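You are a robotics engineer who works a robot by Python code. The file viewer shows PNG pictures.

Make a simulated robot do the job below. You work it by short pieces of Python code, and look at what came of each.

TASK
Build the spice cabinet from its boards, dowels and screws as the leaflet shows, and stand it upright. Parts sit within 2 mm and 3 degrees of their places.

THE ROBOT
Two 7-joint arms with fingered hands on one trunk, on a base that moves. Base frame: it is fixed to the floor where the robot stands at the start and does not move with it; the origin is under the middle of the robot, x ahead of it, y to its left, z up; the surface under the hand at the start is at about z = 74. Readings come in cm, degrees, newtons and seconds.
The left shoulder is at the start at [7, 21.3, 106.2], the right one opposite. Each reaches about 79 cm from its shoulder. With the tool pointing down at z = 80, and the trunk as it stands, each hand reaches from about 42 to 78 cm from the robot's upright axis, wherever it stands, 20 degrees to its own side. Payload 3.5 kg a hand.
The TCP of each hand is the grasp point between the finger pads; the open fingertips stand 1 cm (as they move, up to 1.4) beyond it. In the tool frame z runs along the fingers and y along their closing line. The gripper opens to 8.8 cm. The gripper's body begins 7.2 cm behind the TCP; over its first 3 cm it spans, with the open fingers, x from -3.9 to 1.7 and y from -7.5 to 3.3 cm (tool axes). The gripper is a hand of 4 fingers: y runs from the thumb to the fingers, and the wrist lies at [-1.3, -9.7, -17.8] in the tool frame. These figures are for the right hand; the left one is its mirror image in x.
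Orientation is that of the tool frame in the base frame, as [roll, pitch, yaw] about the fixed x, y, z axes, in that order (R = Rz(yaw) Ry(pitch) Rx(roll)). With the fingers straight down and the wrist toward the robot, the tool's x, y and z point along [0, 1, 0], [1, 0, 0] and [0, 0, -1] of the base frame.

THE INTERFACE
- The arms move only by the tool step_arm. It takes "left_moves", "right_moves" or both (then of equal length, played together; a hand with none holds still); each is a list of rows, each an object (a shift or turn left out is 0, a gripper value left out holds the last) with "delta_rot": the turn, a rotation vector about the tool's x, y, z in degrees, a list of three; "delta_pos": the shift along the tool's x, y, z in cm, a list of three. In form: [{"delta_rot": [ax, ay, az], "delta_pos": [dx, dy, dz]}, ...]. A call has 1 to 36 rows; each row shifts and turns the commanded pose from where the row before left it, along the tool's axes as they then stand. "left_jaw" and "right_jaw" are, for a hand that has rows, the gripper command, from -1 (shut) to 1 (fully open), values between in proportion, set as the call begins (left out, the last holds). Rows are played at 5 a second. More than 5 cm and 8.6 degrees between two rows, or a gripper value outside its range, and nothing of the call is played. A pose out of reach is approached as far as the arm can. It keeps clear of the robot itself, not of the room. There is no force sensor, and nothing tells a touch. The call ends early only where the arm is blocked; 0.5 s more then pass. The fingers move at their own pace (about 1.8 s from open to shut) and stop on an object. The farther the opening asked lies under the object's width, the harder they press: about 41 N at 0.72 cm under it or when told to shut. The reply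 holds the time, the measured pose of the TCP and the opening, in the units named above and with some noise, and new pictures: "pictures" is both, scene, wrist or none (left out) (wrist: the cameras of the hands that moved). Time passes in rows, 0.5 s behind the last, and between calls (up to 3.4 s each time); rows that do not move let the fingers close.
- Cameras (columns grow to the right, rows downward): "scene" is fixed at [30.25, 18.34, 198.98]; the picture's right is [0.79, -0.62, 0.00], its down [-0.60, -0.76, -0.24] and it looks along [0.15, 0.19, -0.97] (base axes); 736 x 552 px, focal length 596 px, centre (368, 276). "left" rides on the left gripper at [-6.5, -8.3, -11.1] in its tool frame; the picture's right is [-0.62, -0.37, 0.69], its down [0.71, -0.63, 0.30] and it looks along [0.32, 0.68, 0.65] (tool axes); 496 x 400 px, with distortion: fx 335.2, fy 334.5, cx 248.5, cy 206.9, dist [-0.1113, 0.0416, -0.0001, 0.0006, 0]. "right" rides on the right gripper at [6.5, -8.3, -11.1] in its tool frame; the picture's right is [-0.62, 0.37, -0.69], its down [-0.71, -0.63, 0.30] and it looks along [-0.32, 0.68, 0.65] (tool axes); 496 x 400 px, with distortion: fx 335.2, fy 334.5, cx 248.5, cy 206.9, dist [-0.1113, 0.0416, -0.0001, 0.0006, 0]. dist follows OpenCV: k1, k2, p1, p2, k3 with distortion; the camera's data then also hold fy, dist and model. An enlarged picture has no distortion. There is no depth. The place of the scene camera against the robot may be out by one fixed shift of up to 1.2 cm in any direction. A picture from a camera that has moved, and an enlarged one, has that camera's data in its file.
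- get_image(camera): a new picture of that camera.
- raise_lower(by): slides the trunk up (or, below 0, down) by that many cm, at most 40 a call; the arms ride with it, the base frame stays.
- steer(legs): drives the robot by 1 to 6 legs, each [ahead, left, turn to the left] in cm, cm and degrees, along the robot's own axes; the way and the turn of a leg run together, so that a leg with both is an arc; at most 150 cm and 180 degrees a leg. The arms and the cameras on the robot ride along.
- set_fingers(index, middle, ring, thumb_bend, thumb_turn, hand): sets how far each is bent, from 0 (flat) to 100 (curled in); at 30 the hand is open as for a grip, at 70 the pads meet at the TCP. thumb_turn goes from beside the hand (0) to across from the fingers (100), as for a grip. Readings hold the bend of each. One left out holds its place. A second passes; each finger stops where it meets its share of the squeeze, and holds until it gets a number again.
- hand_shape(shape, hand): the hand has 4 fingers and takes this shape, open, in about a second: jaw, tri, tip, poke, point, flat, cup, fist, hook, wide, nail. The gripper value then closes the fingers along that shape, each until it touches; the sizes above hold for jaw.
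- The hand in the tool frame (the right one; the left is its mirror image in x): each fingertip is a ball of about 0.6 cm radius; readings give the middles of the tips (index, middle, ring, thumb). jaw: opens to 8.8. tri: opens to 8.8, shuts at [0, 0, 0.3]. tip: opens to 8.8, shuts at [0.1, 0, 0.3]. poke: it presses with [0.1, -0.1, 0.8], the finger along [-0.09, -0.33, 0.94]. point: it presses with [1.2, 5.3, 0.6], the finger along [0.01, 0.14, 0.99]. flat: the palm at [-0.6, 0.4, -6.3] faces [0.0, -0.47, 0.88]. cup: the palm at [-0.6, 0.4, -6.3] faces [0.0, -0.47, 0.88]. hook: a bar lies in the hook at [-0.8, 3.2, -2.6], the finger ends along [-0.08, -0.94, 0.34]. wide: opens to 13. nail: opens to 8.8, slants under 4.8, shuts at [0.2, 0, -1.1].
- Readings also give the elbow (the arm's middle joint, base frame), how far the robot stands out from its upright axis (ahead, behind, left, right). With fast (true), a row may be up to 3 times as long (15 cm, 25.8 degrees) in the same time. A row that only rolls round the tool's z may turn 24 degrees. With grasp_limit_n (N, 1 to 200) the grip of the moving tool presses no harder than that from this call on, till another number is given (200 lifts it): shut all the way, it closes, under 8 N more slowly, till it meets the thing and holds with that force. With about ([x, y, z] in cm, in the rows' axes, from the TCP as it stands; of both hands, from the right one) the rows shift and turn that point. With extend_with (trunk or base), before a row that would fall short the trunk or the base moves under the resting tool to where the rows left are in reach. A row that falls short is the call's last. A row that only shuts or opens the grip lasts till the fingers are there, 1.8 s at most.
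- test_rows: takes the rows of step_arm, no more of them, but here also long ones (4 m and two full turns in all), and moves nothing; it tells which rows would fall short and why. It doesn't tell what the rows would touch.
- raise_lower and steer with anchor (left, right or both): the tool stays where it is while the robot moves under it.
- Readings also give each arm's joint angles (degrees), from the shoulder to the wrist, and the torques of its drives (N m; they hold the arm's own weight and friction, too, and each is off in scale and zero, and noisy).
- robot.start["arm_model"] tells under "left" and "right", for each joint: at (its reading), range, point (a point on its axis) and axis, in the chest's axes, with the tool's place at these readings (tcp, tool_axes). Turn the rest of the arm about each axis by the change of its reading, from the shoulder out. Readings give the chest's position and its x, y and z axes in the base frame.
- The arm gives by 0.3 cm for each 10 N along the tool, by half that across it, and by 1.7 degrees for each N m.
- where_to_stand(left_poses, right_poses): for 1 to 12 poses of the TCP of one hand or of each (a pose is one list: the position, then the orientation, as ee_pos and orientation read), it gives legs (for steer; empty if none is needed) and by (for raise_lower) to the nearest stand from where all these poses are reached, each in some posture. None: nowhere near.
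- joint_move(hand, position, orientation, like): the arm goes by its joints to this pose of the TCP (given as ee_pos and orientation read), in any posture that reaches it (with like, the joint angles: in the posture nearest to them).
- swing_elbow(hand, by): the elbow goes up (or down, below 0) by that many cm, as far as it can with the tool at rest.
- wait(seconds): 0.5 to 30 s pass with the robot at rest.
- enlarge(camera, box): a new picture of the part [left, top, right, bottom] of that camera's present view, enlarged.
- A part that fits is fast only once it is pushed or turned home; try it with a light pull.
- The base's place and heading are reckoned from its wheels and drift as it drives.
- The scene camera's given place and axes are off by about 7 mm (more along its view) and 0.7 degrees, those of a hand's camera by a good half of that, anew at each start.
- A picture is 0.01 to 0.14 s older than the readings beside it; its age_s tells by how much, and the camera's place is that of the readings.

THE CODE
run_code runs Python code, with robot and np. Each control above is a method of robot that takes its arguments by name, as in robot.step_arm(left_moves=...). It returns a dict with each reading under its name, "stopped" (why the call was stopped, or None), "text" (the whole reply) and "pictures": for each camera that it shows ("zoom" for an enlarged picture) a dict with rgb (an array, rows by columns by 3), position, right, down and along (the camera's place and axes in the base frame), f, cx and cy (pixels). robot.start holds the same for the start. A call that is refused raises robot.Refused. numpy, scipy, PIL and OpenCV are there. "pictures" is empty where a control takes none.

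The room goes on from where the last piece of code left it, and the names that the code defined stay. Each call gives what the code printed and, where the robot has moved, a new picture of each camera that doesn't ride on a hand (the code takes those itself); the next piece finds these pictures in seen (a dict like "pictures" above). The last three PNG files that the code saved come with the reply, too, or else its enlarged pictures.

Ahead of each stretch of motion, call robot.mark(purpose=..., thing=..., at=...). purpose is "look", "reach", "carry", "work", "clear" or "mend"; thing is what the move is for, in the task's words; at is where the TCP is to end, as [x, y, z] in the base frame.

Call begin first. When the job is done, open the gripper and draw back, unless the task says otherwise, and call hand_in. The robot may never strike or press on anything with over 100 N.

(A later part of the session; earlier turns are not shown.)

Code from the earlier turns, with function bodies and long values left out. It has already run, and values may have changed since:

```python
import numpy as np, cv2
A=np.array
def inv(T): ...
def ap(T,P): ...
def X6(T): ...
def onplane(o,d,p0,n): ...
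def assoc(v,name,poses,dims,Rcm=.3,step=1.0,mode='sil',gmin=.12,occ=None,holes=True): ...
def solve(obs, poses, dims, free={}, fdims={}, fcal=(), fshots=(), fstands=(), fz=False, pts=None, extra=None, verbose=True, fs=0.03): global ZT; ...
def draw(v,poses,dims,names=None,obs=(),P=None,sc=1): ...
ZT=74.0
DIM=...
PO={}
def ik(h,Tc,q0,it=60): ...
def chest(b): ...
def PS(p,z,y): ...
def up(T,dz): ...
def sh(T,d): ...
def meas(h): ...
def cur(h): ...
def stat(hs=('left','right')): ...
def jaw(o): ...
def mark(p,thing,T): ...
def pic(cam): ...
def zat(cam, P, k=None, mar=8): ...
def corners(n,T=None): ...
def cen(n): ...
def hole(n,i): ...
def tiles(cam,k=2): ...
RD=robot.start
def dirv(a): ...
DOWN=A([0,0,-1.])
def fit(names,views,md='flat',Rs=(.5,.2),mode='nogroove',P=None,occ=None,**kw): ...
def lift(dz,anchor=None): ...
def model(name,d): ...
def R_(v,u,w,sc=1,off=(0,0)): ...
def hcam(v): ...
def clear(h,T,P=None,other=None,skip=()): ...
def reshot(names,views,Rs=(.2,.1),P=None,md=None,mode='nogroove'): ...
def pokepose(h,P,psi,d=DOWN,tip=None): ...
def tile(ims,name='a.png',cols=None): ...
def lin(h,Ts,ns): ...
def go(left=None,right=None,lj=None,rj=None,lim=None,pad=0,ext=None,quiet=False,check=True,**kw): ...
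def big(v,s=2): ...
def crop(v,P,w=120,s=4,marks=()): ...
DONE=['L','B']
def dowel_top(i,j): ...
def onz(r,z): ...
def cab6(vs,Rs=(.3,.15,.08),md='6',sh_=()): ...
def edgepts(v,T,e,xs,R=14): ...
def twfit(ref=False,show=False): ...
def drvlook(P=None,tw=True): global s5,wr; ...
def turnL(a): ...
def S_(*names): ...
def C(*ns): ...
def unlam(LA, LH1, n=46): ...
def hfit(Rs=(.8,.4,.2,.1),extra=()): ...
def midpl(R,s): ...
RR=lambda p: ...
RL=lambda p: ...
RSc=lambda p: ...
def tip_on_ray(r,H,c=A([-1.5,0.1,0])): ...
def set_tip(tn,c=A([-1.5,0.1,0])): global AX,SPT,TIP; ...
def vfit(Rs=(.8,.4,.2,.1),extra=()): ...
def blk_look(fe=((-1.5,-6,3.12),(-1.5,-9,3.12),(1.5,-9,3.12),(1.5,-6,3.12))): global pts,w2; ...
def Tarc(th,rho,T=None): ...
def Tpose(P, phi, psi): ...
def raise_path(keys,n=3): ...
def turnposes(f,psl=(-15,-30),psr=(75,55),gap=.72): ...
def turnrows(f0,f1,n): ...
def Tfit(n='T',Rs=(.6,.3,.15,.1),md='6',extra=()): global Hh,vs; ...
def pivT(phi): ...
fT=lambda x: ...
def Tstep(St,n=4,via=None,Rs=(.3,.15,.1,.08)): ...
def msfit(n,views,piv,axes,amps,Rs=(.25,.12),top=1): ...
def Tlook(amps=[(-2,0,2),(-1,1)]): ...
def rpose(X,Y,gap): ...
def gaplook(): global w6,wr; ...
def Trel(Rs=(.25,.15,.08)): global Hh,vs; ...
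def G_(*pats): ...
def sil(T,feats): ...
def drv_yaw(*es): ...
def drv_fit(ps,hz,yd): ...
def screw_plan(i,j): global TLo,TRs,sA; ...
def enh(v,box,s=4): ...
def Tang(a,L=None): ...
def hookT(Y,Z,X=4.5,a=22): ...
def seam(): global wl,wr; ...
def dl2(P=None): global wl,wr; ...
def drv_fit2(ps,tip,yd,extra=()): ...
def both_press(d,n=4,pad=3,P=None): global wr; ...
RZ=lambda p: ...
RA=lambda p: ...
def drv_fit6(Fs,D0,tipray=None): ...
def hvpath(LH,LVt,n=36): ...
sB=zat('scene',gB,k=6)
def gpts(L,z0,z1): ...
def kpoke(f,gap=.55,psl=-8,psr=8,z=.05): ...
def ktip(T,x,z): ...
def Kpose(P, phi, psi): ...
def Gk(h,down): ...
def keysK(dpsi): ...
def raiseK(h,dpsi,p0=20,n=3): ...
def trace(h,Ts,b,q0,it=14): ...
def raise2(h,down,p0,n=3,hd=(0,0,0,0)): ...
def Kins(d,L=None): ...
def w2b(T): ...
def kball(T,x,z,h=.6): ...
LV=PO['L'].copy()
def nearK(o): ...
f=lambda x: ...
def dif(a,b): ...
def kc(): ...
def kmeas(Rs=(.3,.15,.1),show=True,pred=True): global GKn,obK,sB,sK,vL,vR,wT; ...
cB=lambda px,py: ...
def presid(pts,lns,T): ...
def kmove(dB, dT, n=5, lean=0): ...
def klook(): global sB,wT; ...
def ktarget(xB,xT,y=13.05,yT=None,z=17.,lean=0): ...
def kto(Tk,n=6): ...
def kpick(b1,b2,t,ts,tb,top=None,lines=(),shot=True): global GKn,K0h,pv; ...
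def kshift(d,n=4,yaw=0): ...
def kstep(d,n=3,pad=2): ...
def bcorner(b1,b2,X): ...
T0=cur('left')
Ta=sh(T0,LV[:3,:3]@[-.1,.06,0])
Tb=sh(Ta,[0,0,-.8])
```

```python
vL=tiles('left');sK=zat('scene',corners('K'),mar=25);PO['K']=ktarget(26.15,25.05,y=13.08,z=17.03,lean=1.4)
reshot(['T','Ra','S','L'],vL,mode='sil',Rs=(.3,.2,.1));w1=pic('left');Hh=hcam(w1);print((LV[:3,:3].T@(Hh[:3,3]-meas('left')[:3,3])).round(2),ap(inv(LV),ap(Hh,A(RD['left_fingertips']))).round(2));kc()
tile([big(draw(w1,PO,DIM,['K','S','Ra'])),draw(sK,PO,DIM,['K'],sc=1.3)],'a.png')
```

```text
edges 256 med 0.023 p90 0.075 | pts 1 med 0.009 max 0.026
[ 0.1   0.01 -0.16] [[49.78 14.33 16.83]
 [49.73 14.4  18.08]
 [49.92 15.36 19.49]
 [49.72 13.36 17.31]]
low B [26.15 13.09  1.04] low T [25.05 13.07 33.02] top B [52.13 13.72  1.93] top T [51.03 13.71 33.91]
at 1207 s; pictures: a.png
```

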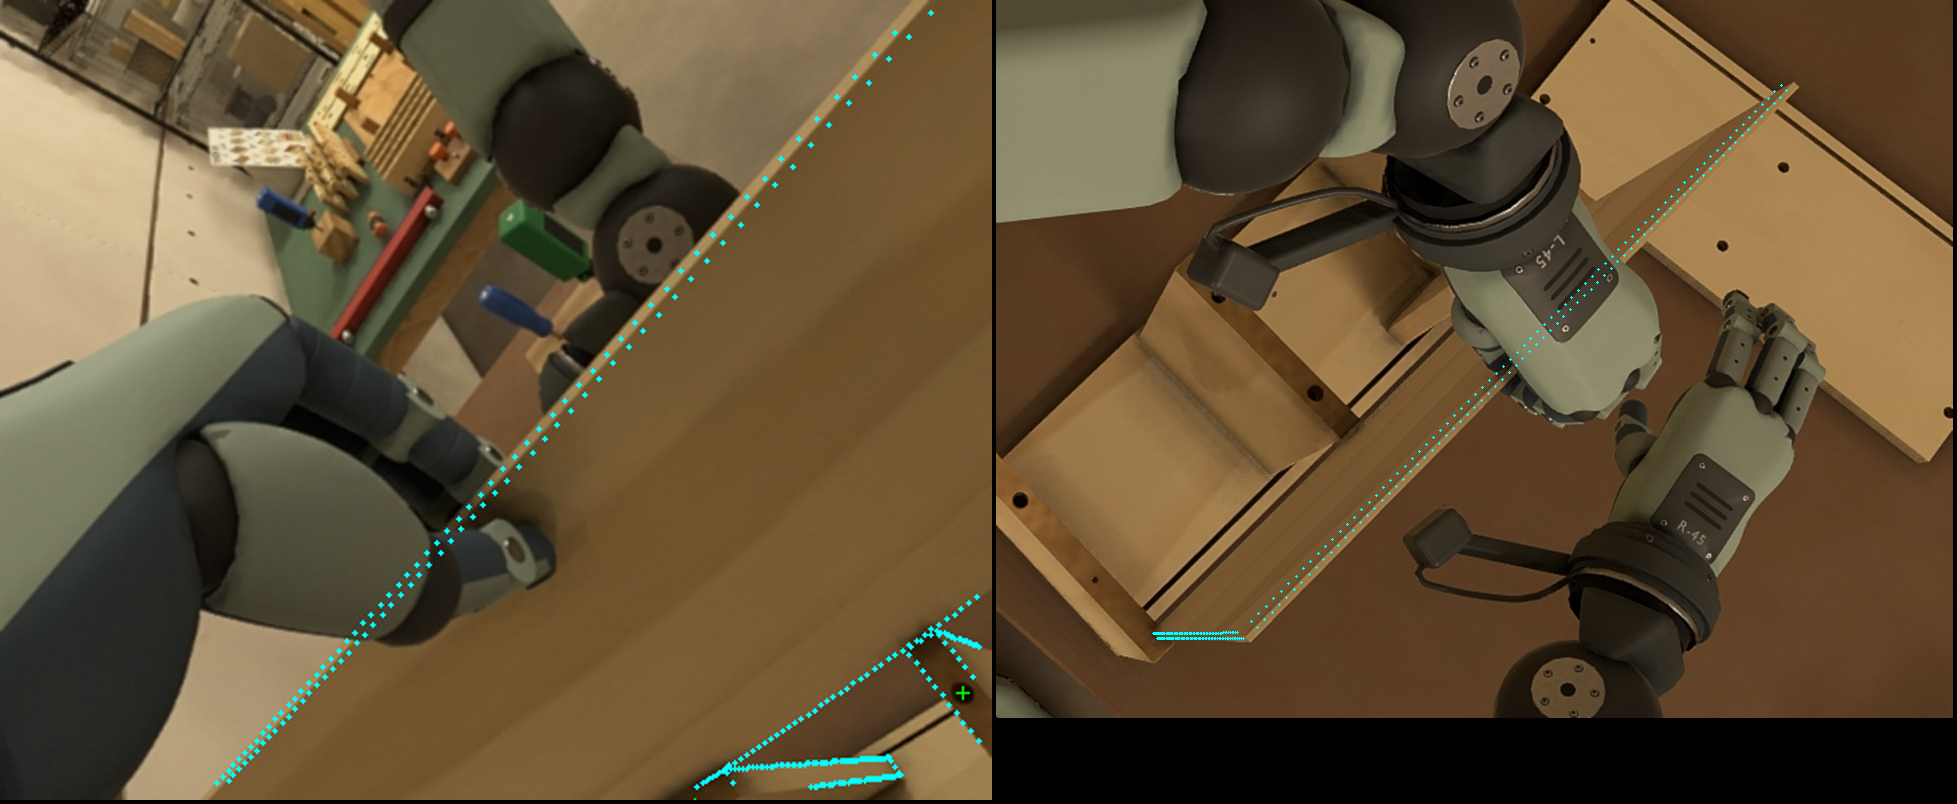

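```python
PO['K']=ktarget(26.15,25.05,y=13.08,z=17.03,lean=1.85);T0=cur('left');Gc=inv(PO['K'])@T0
Ta=ktarget(24.6,24.5,y=13.08,z=17.02,lean=.15)@Gc;Tb=ktarget(21.2,21.2,y=13.08,z=17.02,lean=0)@Gc
go(left=A(list(lin('left',[Ta,Tb],[6,6]))));PO['K']=Tb@inv(Gc);klook();print(RD['left_fingertips'])
w1=pic('left');tile([big(draw(w1,PO,DIM,['K','S','Ra']))],'a.png')
```

```text
left t 1210 p [ 53.7    3.74 119.39] dp [ 0.  -0.1  0.1] dr [ 0.15  0.14 -0.07] open 0.01 q [130, 31, 56, 97, 24, -42, -91] elb [ 34.  35. 143.]
[[-0.26, 0.61, 0.24], [0.98, 0.75, 0.32], [2.34, 1.8, 0.21], [0.28, -0.33, 0.26]]
at 1210 s; pictures: scene, b.png, a.png
```

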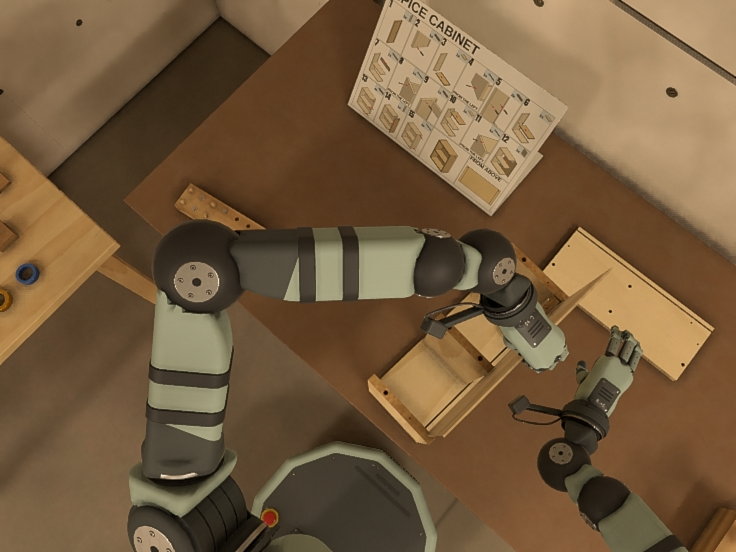

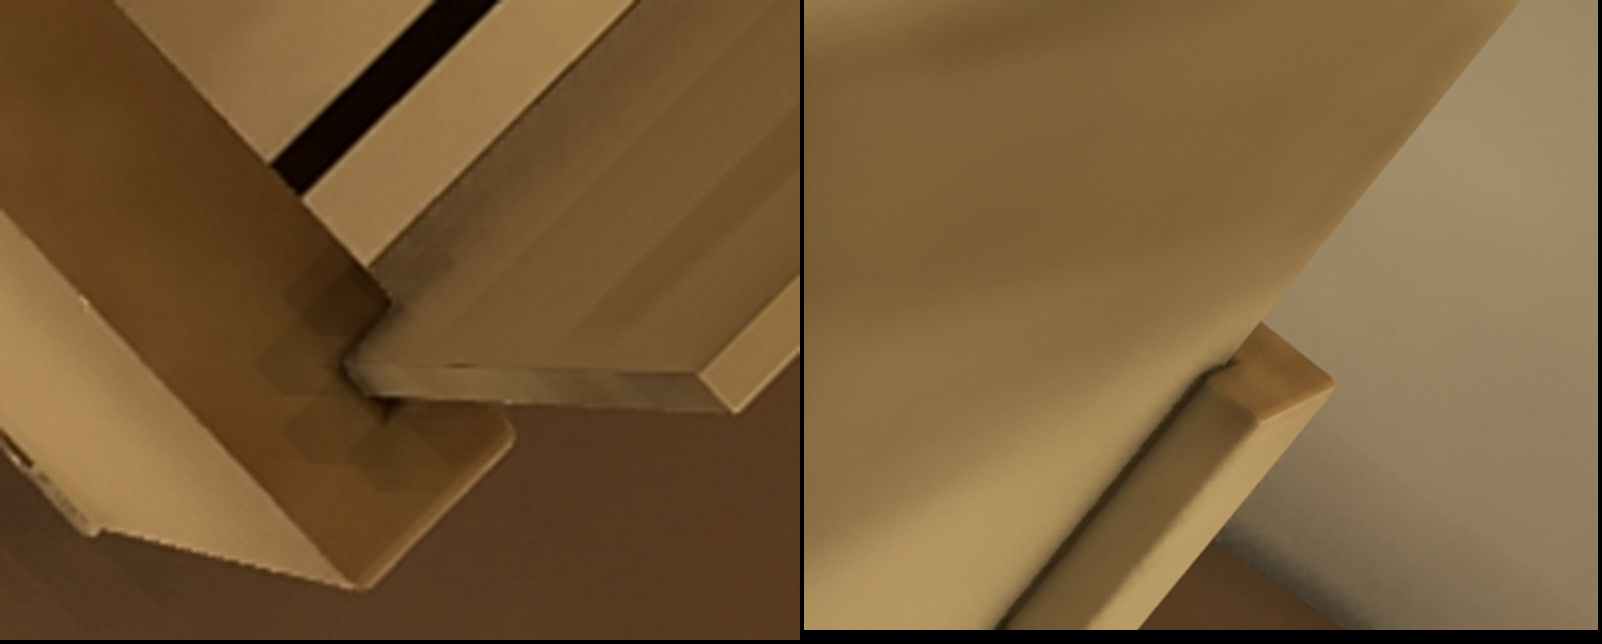

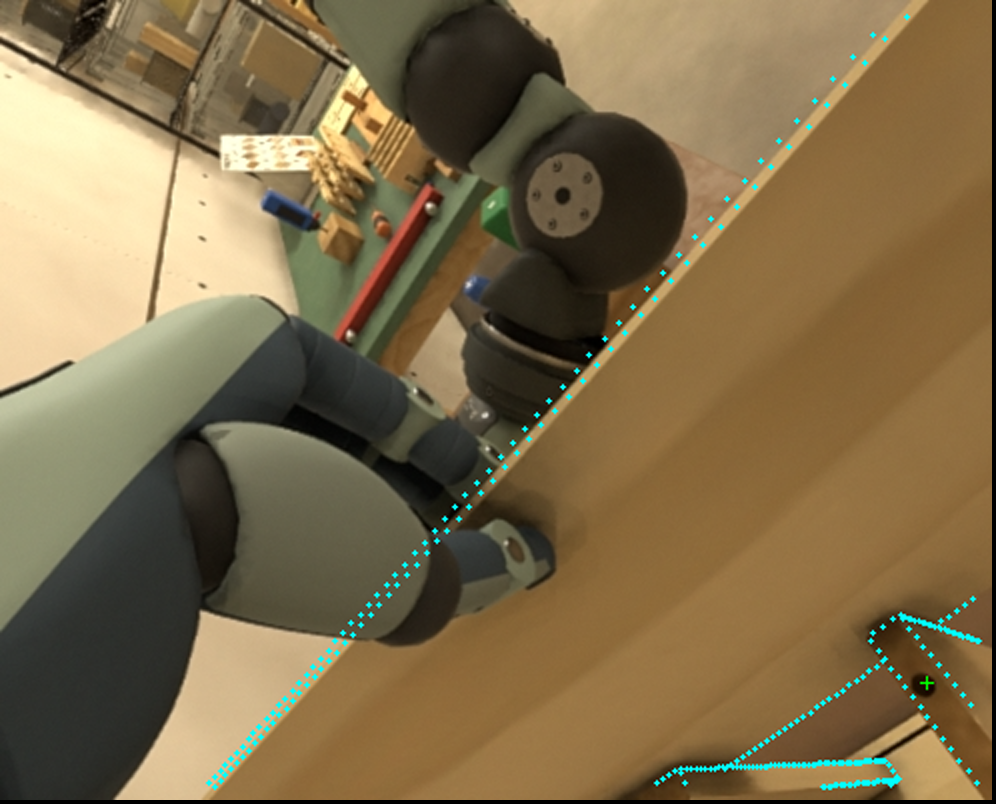

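```python
print([round(clear('right',up(cur('right'),-d),P={k:v for k,v in PO.items() if k!='K'}),1) for d in(0,8,17.4)])
mark('work','back panel (slide it down the grooves)',up(cur('left'),-17.4))
for d in(7.5,9.9):
    lift(-d);PO['K']=up(PO['K'],-d);e=meas('left')[:3,3]-cur('left')[:3,3];print(e.round(2))
    if e[2]>.6: break
klook();w1=pic('left');tile([big(draw(w1,PO,DIM,['K','S','Ra'])),big(draw(pic('right'),PO,DIM))],'a.png');stat()
```

```text
[np.float64(8.9), np.float64(3.7), np.float64(3.2)]
chest z 120.13
[0.08 0.08 0.21]
chest z 110.13
[0.01 0.08 0.31]
left t 1213 p [ 53.7    3.91 102.2 ] dp [0.01 0.08 0.31] dr [ 0.15  0.04 -0.07] open 0.01 q [130, 31, 57, 96, 24, -42, -92] elb [ 34.  35. 126.]
right t 1213 p [65.27 -5.94 88.89] dp [-0.19  0.23  0.1 ] dr [-0.01 -0.01 -0.42] open 6.44 q [102, 27, 49, 110, -2, 68, -49] elb [ 39. -33. 114.]
at 1213 s; pictures: scene, b.png, a.png
```

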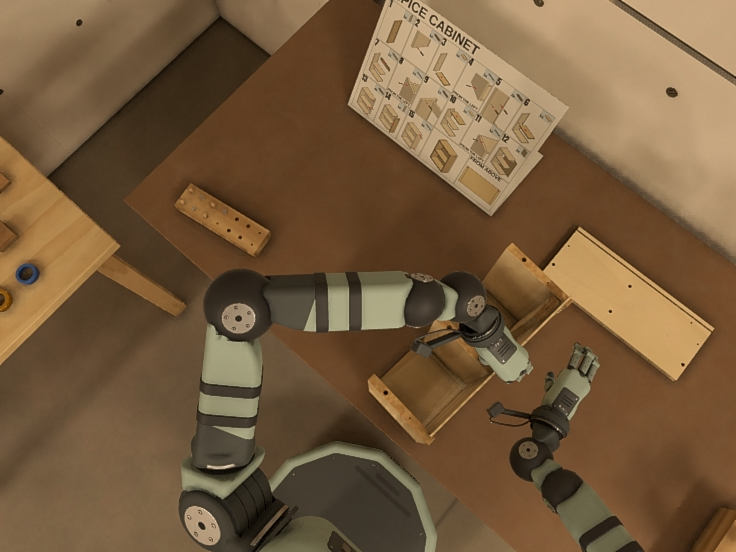

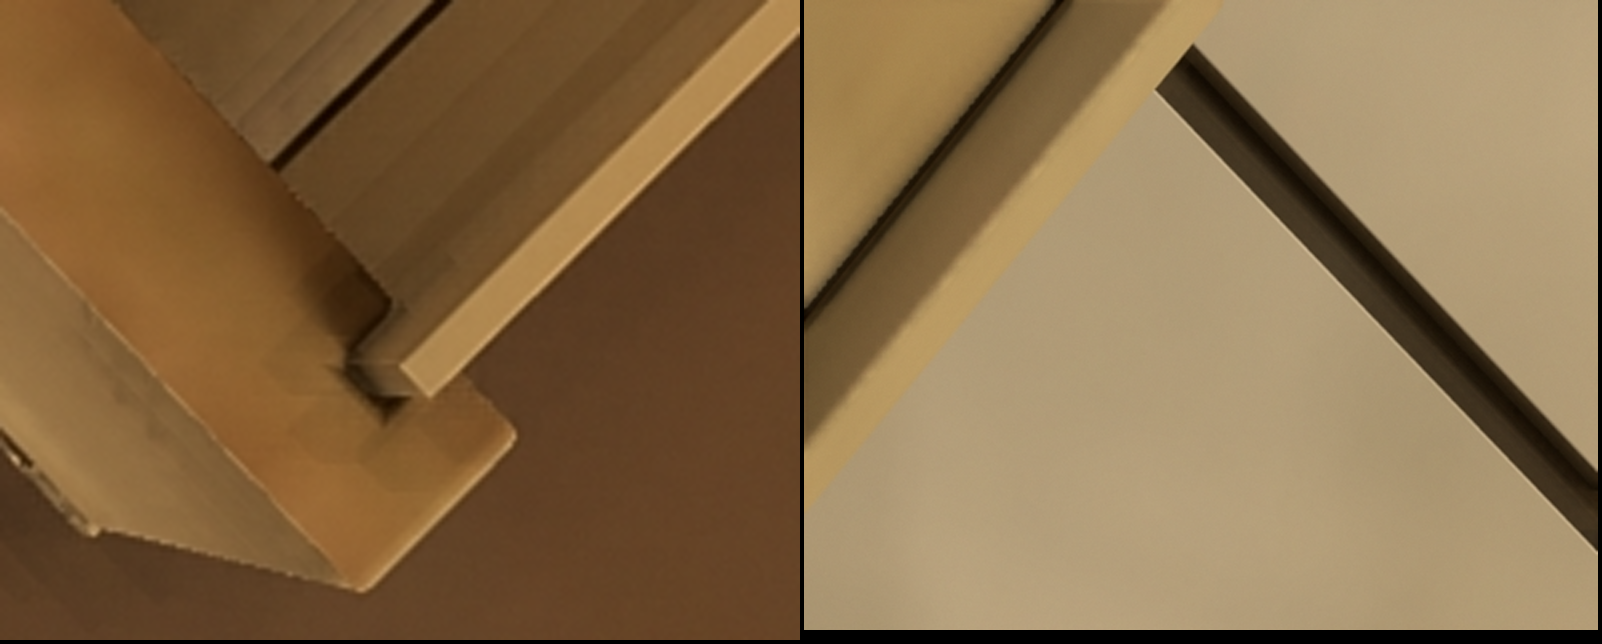

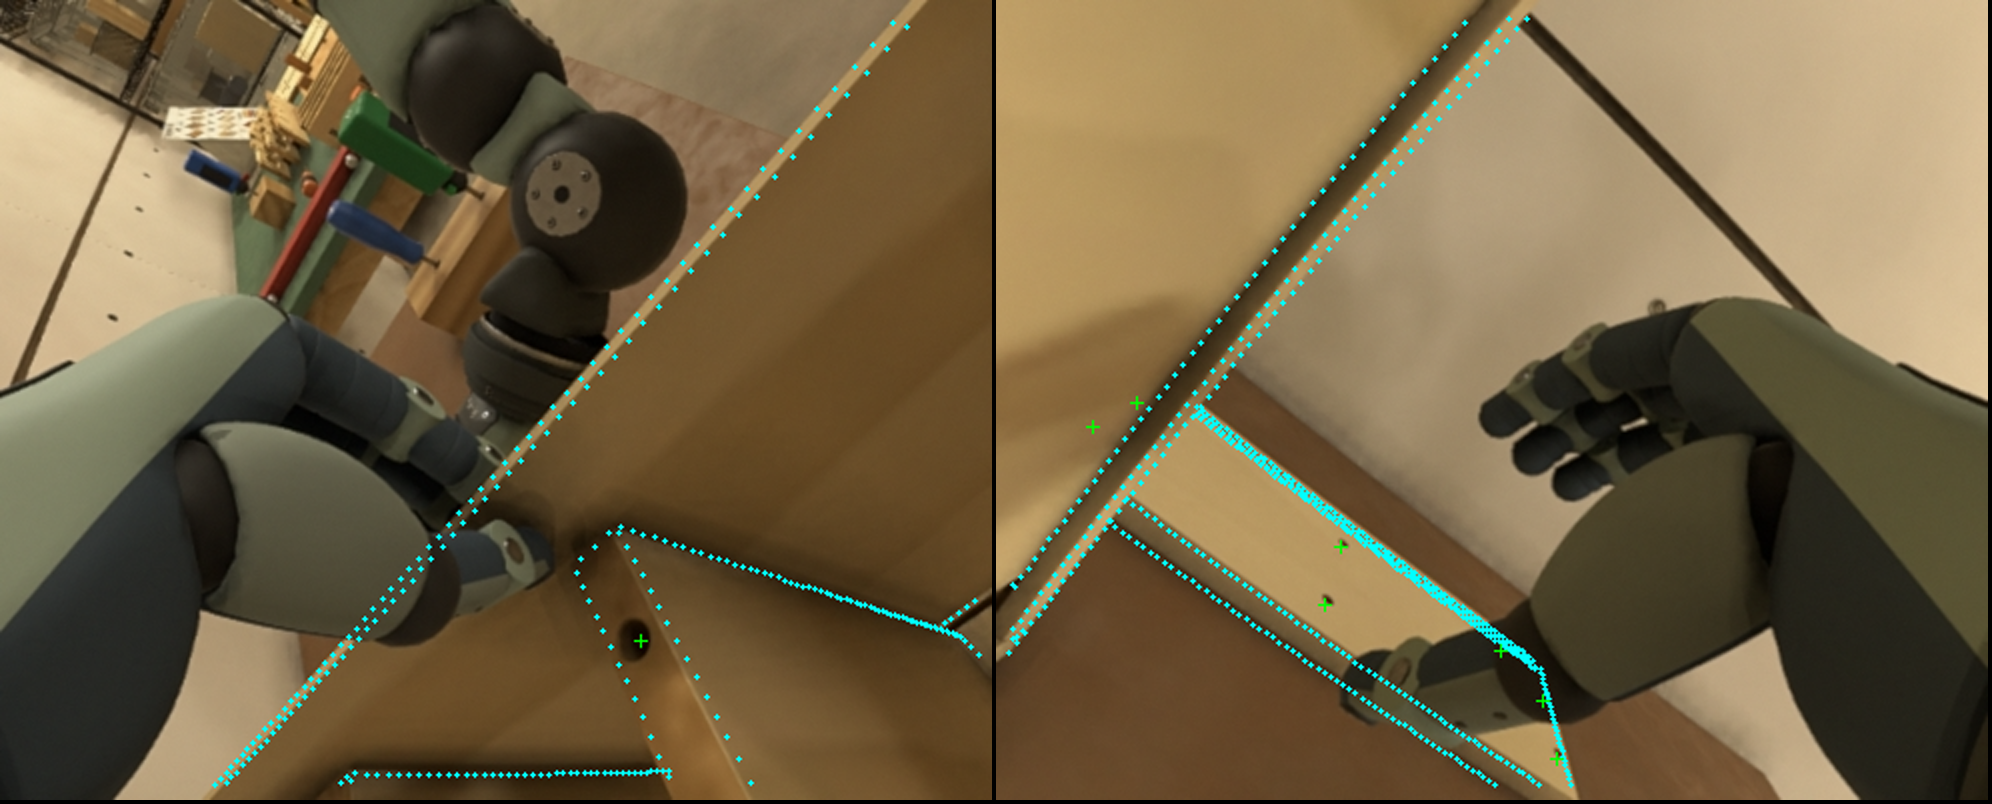

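```python
T=up(cur('left'),-.55);go(left=lin('left',[T],[2]),quiet=True)
mark('clear','back panel',up(T,1.5))
go(left=A([T,T]+list(lin('left',[up(T,1.6)],[3]))),lj=jaw(2.4));print(RD['left_fingertips'],RD['left_shape'])
PO['K']=LV.copy();vL=tiles('left');reshot(['T','Ra','S','L'],vL,mode='sil',Rs=(.3,.2,.1))
w1=pic('left');sB=zat('scene',ap(LV,[26.5,13,3]),k=6);sT=zat('scene',ap(LV,[26.5,13,31]),k=6)
tile([big(draw(w1,PO,DIM,['K','S','Ra'])),big(draw(pic('right'),PO,DIM))],'a.png')
tile([crop(sB,ap(LV,[26.5,13,1.5]),w=100,s=4,marks=ap(LV,[[27,12.9,1.05],[27,13.2,1.05]])),crop(sT,ap(LV,[26.5,13,32.5]),w=100,s=4,marks=ap(LV,[[27,12.9,33.05],[27,13.2,33.05]]))],'b.png')
```

```text
left t 1216 p [ 53.76   3.82 103.05] dp [ 0.07 -0.01  0.11] dr [ 0.15  0.04 -0.07] open 2.52 q [131, 31, 57, 96, 25, -43, -91] elb [ 33.  34. 126.]
[[-0.51, 1.84, 0.35], [0.89, 1.88, 0.32], [2.25, 1.93, 0.03], [-0.13, -1.87, 0.19]] jaw
edges 177 med 0.020 p90 0.052 | pts 1 med 0.005 max 0.010
at 1216 s; pictures: scene, a.png, b.png
```

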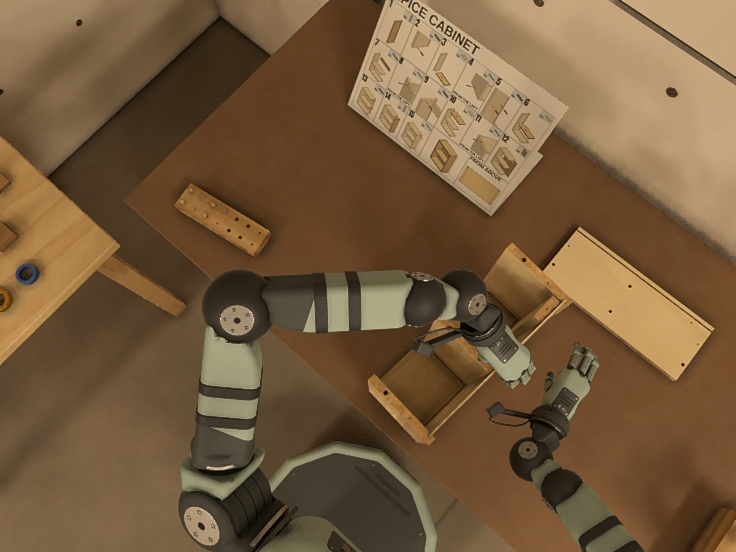

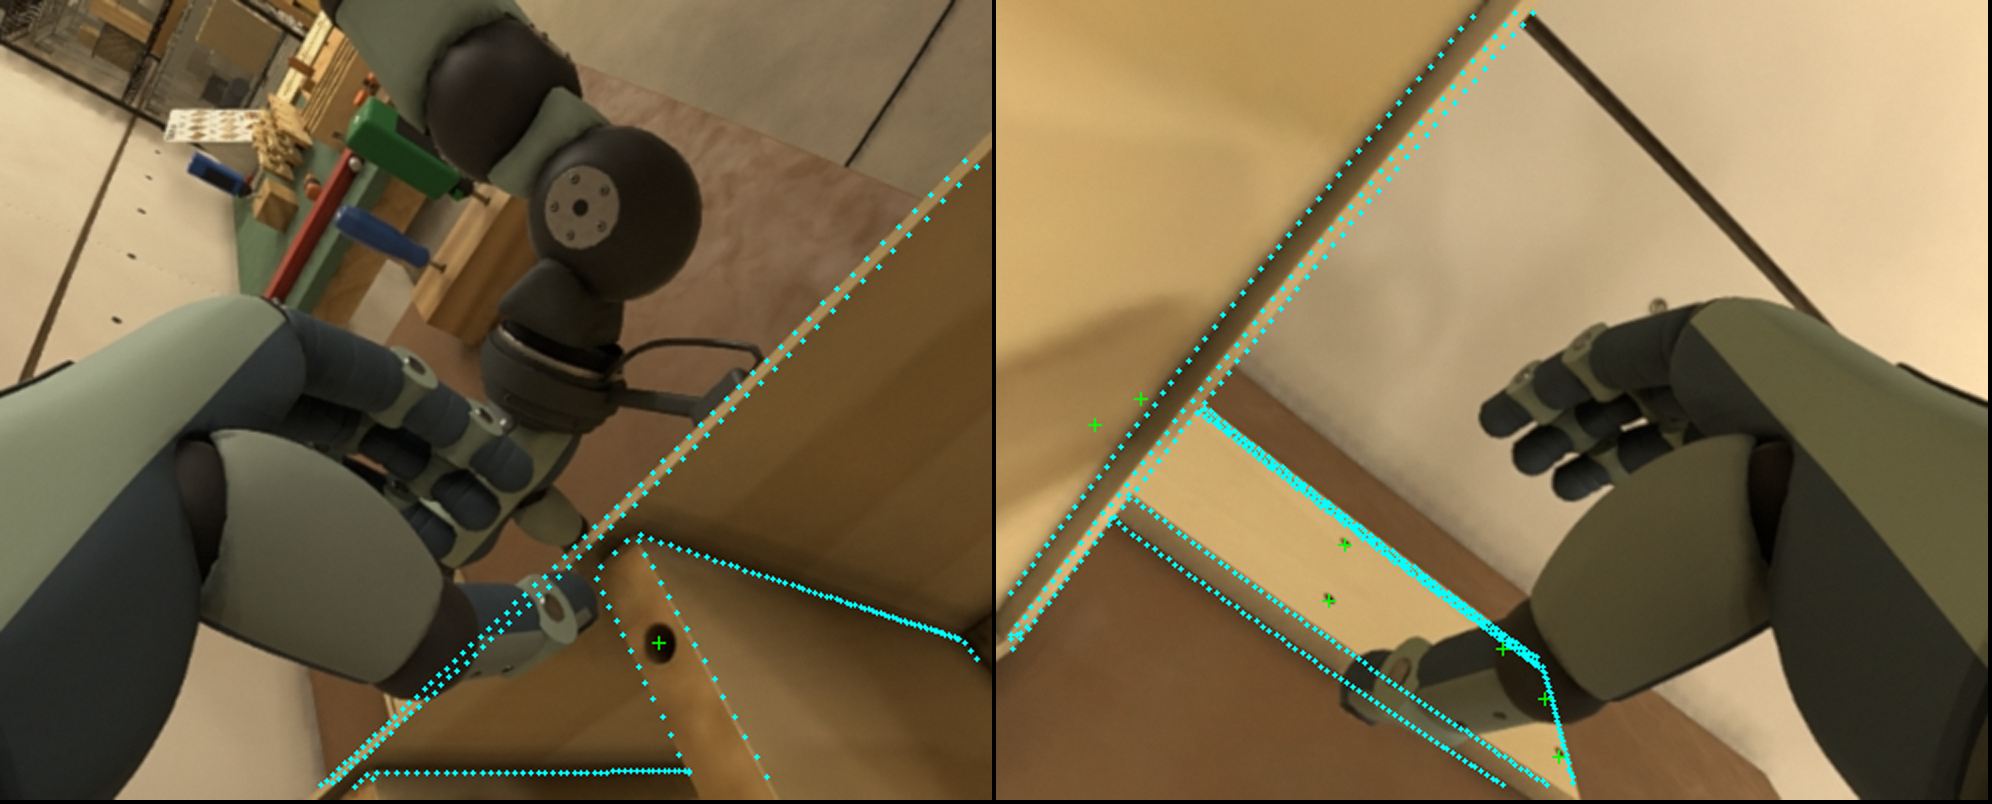

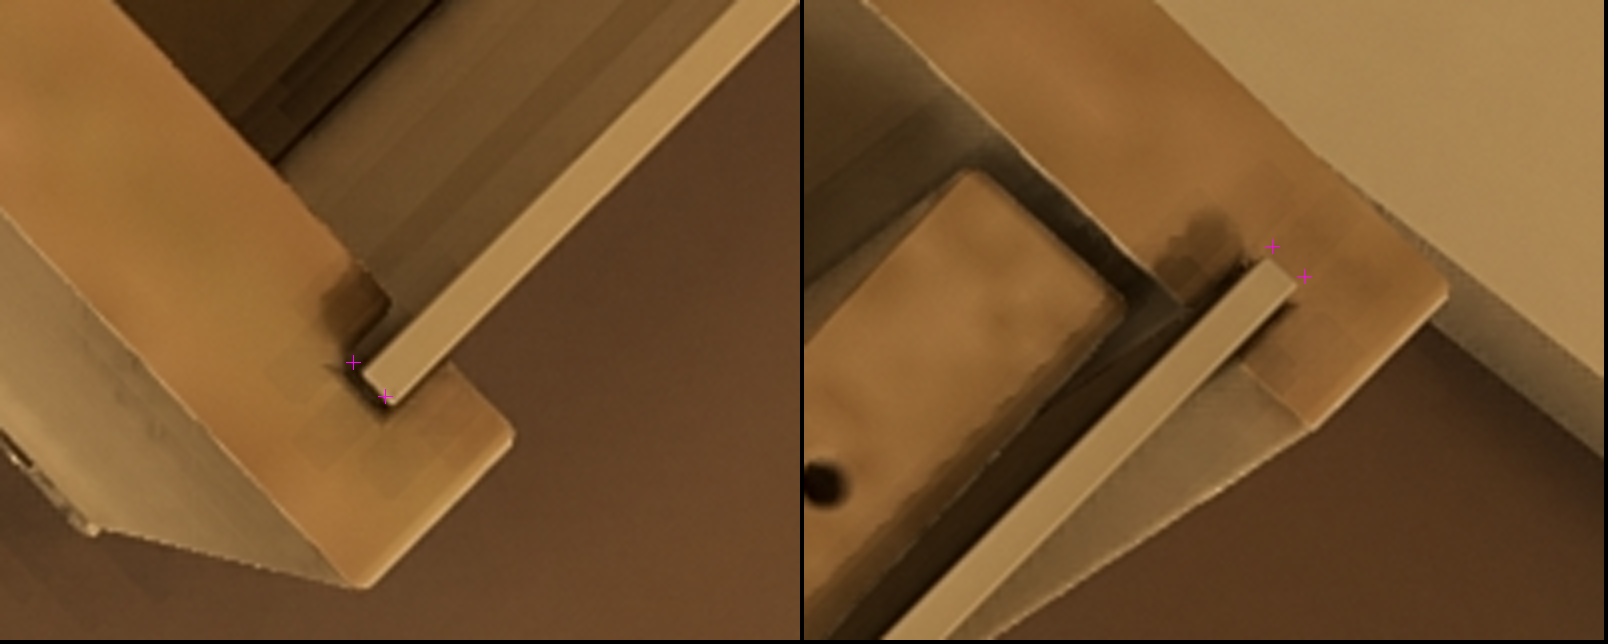

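```python
vR=tiles('right');reshot(['T','R','L'],vR,mode='sil',Rs=(.3,.2,.1))
a=zat('right',ap(LV,[1.5,13.3,31.5]),k=5);b=zat('left',ap(LV,[1.5,12.9,12]),k=5);c_=zat('left',ap(LV,[27,13,16]),k=4);d_=zat('left',ap(LV,[27,13,29]),k=4)
tile([enh(a,[0,0,496,394],1.5) if False else big(draw(a,PO,DIM,['K','L','T']),1.5),big(b,1.5)],'a.png');tile([big(draw(c_,PO,DIM,['K','S']),2),big(draw(d_,PO,DIM,['K','T','Ra']),2)],'b.png')
P_=dict(PO);P_['K']=sh(LV,LV[:3,:3]@[0,.05,0]);ob=[]
for Rc in(.25,.12):
    ob=sum([assoc(v,'K',P_,DIM,Rc,mode='sil',step=.5) for v in vL],[]);solve(ob,P_,DIM,{'K':[2,3,4]},fs=.03)
print(ap(inv(LV),ap(P_['K'],[[27,13.05,1],[27,13.05,33]])).round(2))
```

```text
edges 369 med 0.020 p90 0.160 | pts 0 med 0.000 max 0.000
edges 82 med 0.005 p90 0.010 | pts 0 med 0.000 max 0.000
edges 81 med 0.005 p90 0.009 | pts 0 med 0.000 max 0.000
[[26.72 13.34  1.06]
 [26.56 13.34 33.06]]
at 1216 s; pictures: a.png, b.png
```

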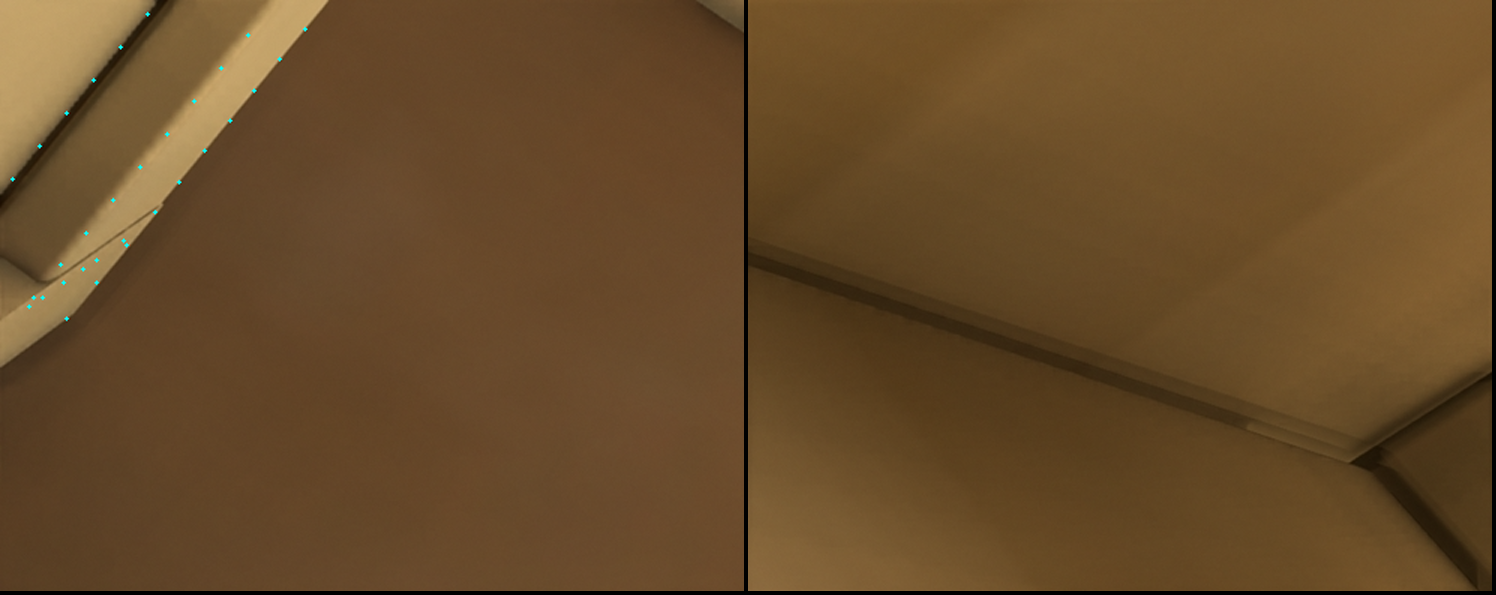

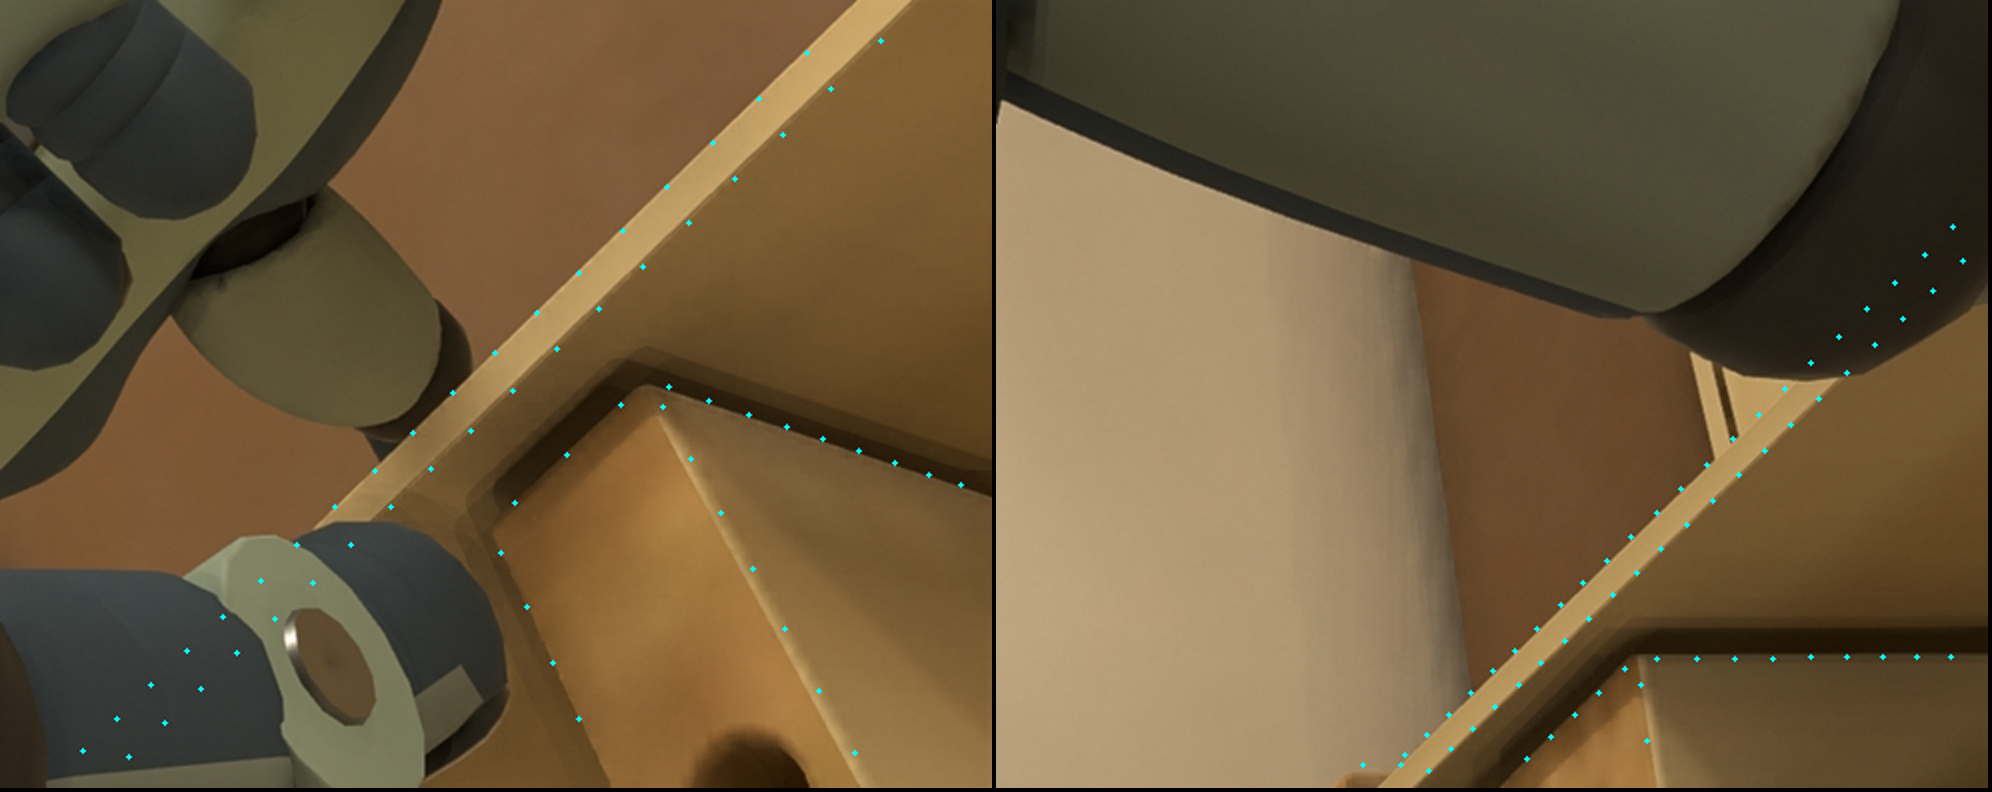

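```python
DONE.append('K');PO['K']=LV.copy()
S_('to_dowel','dowel_top','blk_look','shift_from','take_dowel','dowel_look','dowel_meas','dowel_push','let_go','pokepose','poke_look','press','dowel_h','hole','hfit','force')
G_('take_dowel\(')
```

```text
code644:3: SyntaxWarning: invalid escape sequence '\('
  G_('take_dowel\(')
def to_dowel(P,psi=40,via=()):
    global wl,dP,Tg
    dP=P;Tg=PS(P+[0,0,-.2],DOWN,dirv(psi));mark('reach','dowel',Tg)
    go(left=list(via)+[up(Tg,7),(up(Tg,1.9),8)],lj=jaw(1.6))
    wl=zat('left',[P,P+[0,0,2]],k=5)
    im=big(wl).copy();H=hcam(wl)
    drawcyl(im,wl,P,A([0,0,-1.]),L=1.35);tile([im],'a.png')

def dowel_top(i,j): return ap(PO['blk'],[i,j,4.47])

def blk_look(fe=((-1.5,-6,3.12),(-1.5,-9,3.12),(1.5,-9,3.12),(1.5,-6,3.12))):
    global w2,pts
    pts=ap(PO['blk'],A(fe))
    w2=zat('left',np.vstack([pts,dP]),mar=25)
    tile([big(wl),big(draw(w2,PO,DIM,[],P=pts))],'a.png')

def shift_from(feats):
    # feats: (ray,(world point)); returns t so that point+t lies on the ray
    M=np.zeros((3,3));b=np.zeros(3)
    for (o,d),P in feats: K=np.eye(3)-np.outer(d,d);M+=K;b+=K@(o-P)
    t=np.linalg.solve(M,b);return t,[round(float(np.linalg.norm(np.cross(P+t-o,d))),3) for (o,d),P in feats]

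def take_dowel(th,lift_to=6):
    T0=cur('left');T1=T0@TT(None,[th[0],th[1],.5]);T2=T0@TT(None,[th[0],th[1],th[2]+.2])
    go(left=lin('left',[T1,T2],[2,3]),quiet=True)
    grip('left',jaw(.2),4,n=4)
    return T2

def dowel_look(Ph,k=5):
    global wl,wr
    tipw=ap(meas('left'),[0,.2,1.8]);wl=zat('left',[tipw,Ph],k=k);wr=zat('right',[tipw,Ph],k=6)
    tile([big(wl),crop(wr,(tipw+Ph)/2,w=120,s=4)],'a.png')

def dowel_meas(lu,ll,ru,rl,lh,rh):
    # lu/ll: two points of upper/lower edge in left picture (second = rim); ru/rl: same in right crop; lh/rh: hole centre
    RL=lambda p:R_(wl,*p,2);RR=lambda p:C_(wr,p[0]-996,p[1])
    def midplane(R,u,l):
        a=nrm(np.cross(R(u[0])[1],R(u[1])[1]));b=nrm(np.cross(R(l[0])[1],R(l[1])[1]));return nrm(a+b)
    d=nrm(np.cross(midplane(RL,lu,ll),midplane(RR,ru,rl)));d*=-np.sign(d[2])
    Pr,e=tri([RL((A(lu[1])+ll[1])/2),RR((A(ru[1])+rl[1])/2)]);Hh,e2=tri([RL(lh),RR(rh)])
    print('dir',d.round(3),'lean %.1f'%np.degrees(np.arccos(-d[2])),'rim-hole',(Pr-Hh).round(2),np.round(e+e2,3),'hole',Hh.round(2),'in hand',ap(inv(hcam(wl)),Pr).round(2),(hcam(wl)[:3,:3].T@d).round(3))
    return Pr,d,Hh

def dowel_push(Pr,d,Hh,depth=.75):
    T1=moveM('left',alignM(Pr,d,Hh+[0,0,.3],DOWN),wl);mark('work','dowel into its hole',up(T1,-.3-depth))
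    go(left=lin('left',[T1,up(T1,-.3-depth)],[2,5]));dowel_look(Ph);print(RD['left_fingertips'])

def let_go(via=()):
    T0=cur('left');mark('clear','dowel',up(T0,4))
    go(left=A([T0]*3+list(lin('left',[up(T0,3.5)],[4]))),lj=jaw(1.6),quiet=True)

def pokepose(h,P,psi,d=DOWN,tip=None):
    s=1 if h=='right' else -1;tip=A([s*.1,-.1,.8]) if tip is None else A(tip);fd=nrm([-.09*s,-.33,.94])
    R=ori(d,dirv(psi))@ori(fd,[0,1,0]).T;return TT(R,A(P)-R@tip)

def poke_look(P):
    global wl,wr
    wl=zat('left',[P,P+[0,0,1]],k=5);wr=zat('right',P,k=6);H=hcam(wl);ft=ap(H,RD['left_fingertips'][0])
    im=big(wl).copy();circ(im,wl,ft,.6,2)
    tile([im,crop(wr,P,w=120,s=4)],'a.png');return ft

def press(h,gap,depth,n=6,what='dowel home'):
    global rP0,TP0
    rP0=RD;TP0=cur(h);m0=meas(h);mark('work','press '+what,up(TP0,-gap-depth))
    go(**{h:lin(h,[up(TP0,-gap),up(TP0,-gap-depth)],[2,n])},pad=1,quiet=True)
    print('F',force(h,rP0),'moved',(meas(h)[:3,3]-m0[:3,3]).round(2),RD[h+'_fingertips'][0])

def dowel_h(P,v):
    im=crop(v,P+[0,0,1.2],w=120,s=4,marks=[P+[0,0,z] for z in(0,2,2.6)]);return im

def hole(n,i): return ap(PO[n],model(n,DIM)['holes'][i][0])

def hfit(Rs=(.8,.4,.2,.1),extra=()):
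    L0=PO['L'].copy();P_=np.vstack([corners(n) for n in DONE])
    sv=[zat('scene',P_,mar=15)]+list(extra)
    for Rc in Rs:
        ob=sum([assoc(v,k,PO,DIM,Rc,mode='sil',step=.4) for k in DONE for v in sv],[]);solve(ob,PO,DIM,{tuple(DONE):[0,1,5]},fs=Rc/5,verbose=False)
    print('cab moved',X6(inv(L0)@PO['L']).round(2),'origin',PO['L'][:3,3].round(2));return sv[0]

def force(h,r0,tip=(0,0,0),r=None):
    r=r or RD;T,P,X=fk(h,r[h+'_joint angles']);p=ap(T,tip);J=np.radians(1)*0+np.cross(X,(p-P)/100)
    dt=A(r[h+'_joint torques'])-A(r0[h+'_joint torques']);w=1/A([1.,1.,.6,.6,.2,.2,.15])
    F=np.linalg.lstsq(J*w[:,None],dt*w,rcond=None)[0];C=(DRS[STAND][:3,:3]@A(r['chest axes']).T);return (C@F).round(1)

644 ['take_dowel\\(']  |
at 1216 s; pictures: none, as the robot has not moved
```

```python
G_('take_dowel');print(DIM);print({k:model(k,DIM)['holes'] for k in('B','S','T')})
```

```text
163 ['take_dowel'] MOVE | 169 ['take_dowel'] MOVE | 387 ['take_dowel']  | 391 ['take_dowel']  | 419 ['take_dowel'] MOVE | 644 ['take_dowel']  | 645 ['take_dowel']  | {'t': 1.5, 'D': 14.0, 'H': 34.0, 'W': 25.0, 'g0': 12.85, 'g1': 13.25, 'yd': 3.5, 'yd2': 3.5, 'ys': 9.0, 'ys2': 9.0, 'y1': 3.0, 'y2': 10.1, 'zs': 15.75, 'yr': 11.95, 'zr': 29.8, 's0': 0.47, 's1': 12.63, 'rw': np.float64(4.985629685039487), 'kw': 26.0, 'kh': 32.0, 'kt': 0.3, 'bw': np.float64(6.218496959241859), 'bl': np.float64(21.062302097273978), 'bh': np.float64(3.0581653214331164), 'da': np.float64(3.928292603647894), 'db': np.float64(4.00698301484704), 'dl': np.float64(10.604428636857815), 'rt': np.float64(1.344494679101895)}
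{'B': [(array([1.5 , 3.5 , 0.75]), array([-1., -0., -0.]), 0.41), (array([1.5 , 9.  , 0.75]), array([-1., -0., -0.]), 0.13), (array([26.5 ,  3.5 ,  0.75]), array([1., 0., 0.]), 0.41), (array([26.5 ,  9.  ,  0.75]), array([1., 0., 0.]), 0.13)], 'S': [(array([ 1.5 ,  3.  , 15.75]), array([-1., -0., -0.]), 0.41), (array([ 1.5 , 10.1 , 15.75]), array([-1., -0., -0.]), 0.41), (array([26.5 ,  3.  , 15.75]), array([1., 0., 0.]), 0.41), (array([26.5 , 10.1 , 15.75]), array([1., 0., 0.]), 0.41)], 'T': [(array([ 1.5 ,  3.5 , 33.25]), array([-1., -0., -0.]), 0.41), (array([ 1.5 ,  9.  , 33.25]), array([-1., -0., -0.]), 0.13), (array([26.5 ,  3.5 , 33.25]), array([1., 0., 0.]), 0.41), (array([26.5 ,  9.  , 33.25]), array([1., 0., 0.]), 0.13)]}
at 1216 s; pictures: none, as the robot has not moved
```

```python
sb=zat('scene',cen('blk'),k=5);b0=PO['blk'].copy();fit(['blk'],[sb]);print(X6(inv(b0)@PO['blk']).round(2))
DH=[('T',2),('S',2),('S',3),('B',2)];DB=[(1.5,3),(-1.5,3),(1.5,9),(-1.5,9)]
HP=[hole(*k) for k in DH];DP=[dowel_top(*k) for k in DB];print(A(HP).round(1),A(DP).round(1))
qL0=[110,40,50,100,10,-20,-60];qR0=[110,40,50,100,10,20,-20]
def mar(h,T,b,q0):
    q,e,m,P=ik(h,inv(chest(b))@T,q0,40);return m-10*e
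res=[]
for bu in(-4,2,8):
  for bv in(14,20,26,32):
    for by in(-10,0,10):
      for c_ in(110,118):
        b=[bu,bv,by,c_]
        ml=min([max(mar('left',PS(P,DOWN,dirv(p)),b,qL0) for p in(20,40)) for P in(DP[0],DP[3])]+[max(mar('left',PS(P+[0,0,4],DOWN,dirv(p)),b,qL0) for p in(-30,-55)) for P in(HP[0],HP[2],HP[3])])
        mr=min([max(mar('right',pokepose('right',P+[0,0,1],p),b,qR0) for p in(30,60)) for P in(HP[0],HP[3])])
        res.append((round(min(ml,mr)),round(ml),round(mr),b))
res.sort(key=lambda r:-r[0]);print(*res[:14],sep='\n')
tile([draw(sb,PO,DIM,['blk'],P=A(DP),sc=1.3)],'a.png')
```

```text
edges 90 med 0.008 p90 0.061 | pts 0 med 0.000 max 0.000
[0.01 0.07 0.   0.   0.   0.06]
[[ 71.4  11.5 100.5]
 [ 54.1  13.8 100.5]
 [ 53.3   6.7 100.5]
 [ 39.1  14.8 100.5]] [[46.4 69.6 78.5]
 [43.5 69.1 78.5]
 [45.5 75.5 78.5]
 [42.6 75.1 78.5]]
(13, 15, 13, [2, 20, -10, 110])
(9, 9, 12, [2, 20, -10, 118])
(8, 8, 15, [2, 14, -10, 110])
(7, 8, 7, [2, 14, 0, 110])
(6, 11, 6, [2, 14, 0, 118])
(6, 6, 12, [2, 26, -10, 118])
(4, 4, 4, [8, 32, -10, 110])
(3, 3, 13, [2, 26, -10, 110])
(3, 7, 3, [8, 32, -10, 118])
(0, 0, 14, [2, 14, -10, 118])
(-11, 17, -11, [8, 26, -10, 110])
(-15, 5, -15, [8, 20, -10, 110])
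(-19, -19, 5, [2, 20, 0, 110])
(-20, -20, 3, [2, 20, 0, 118])
at 1216 s; pictures: a.png
```

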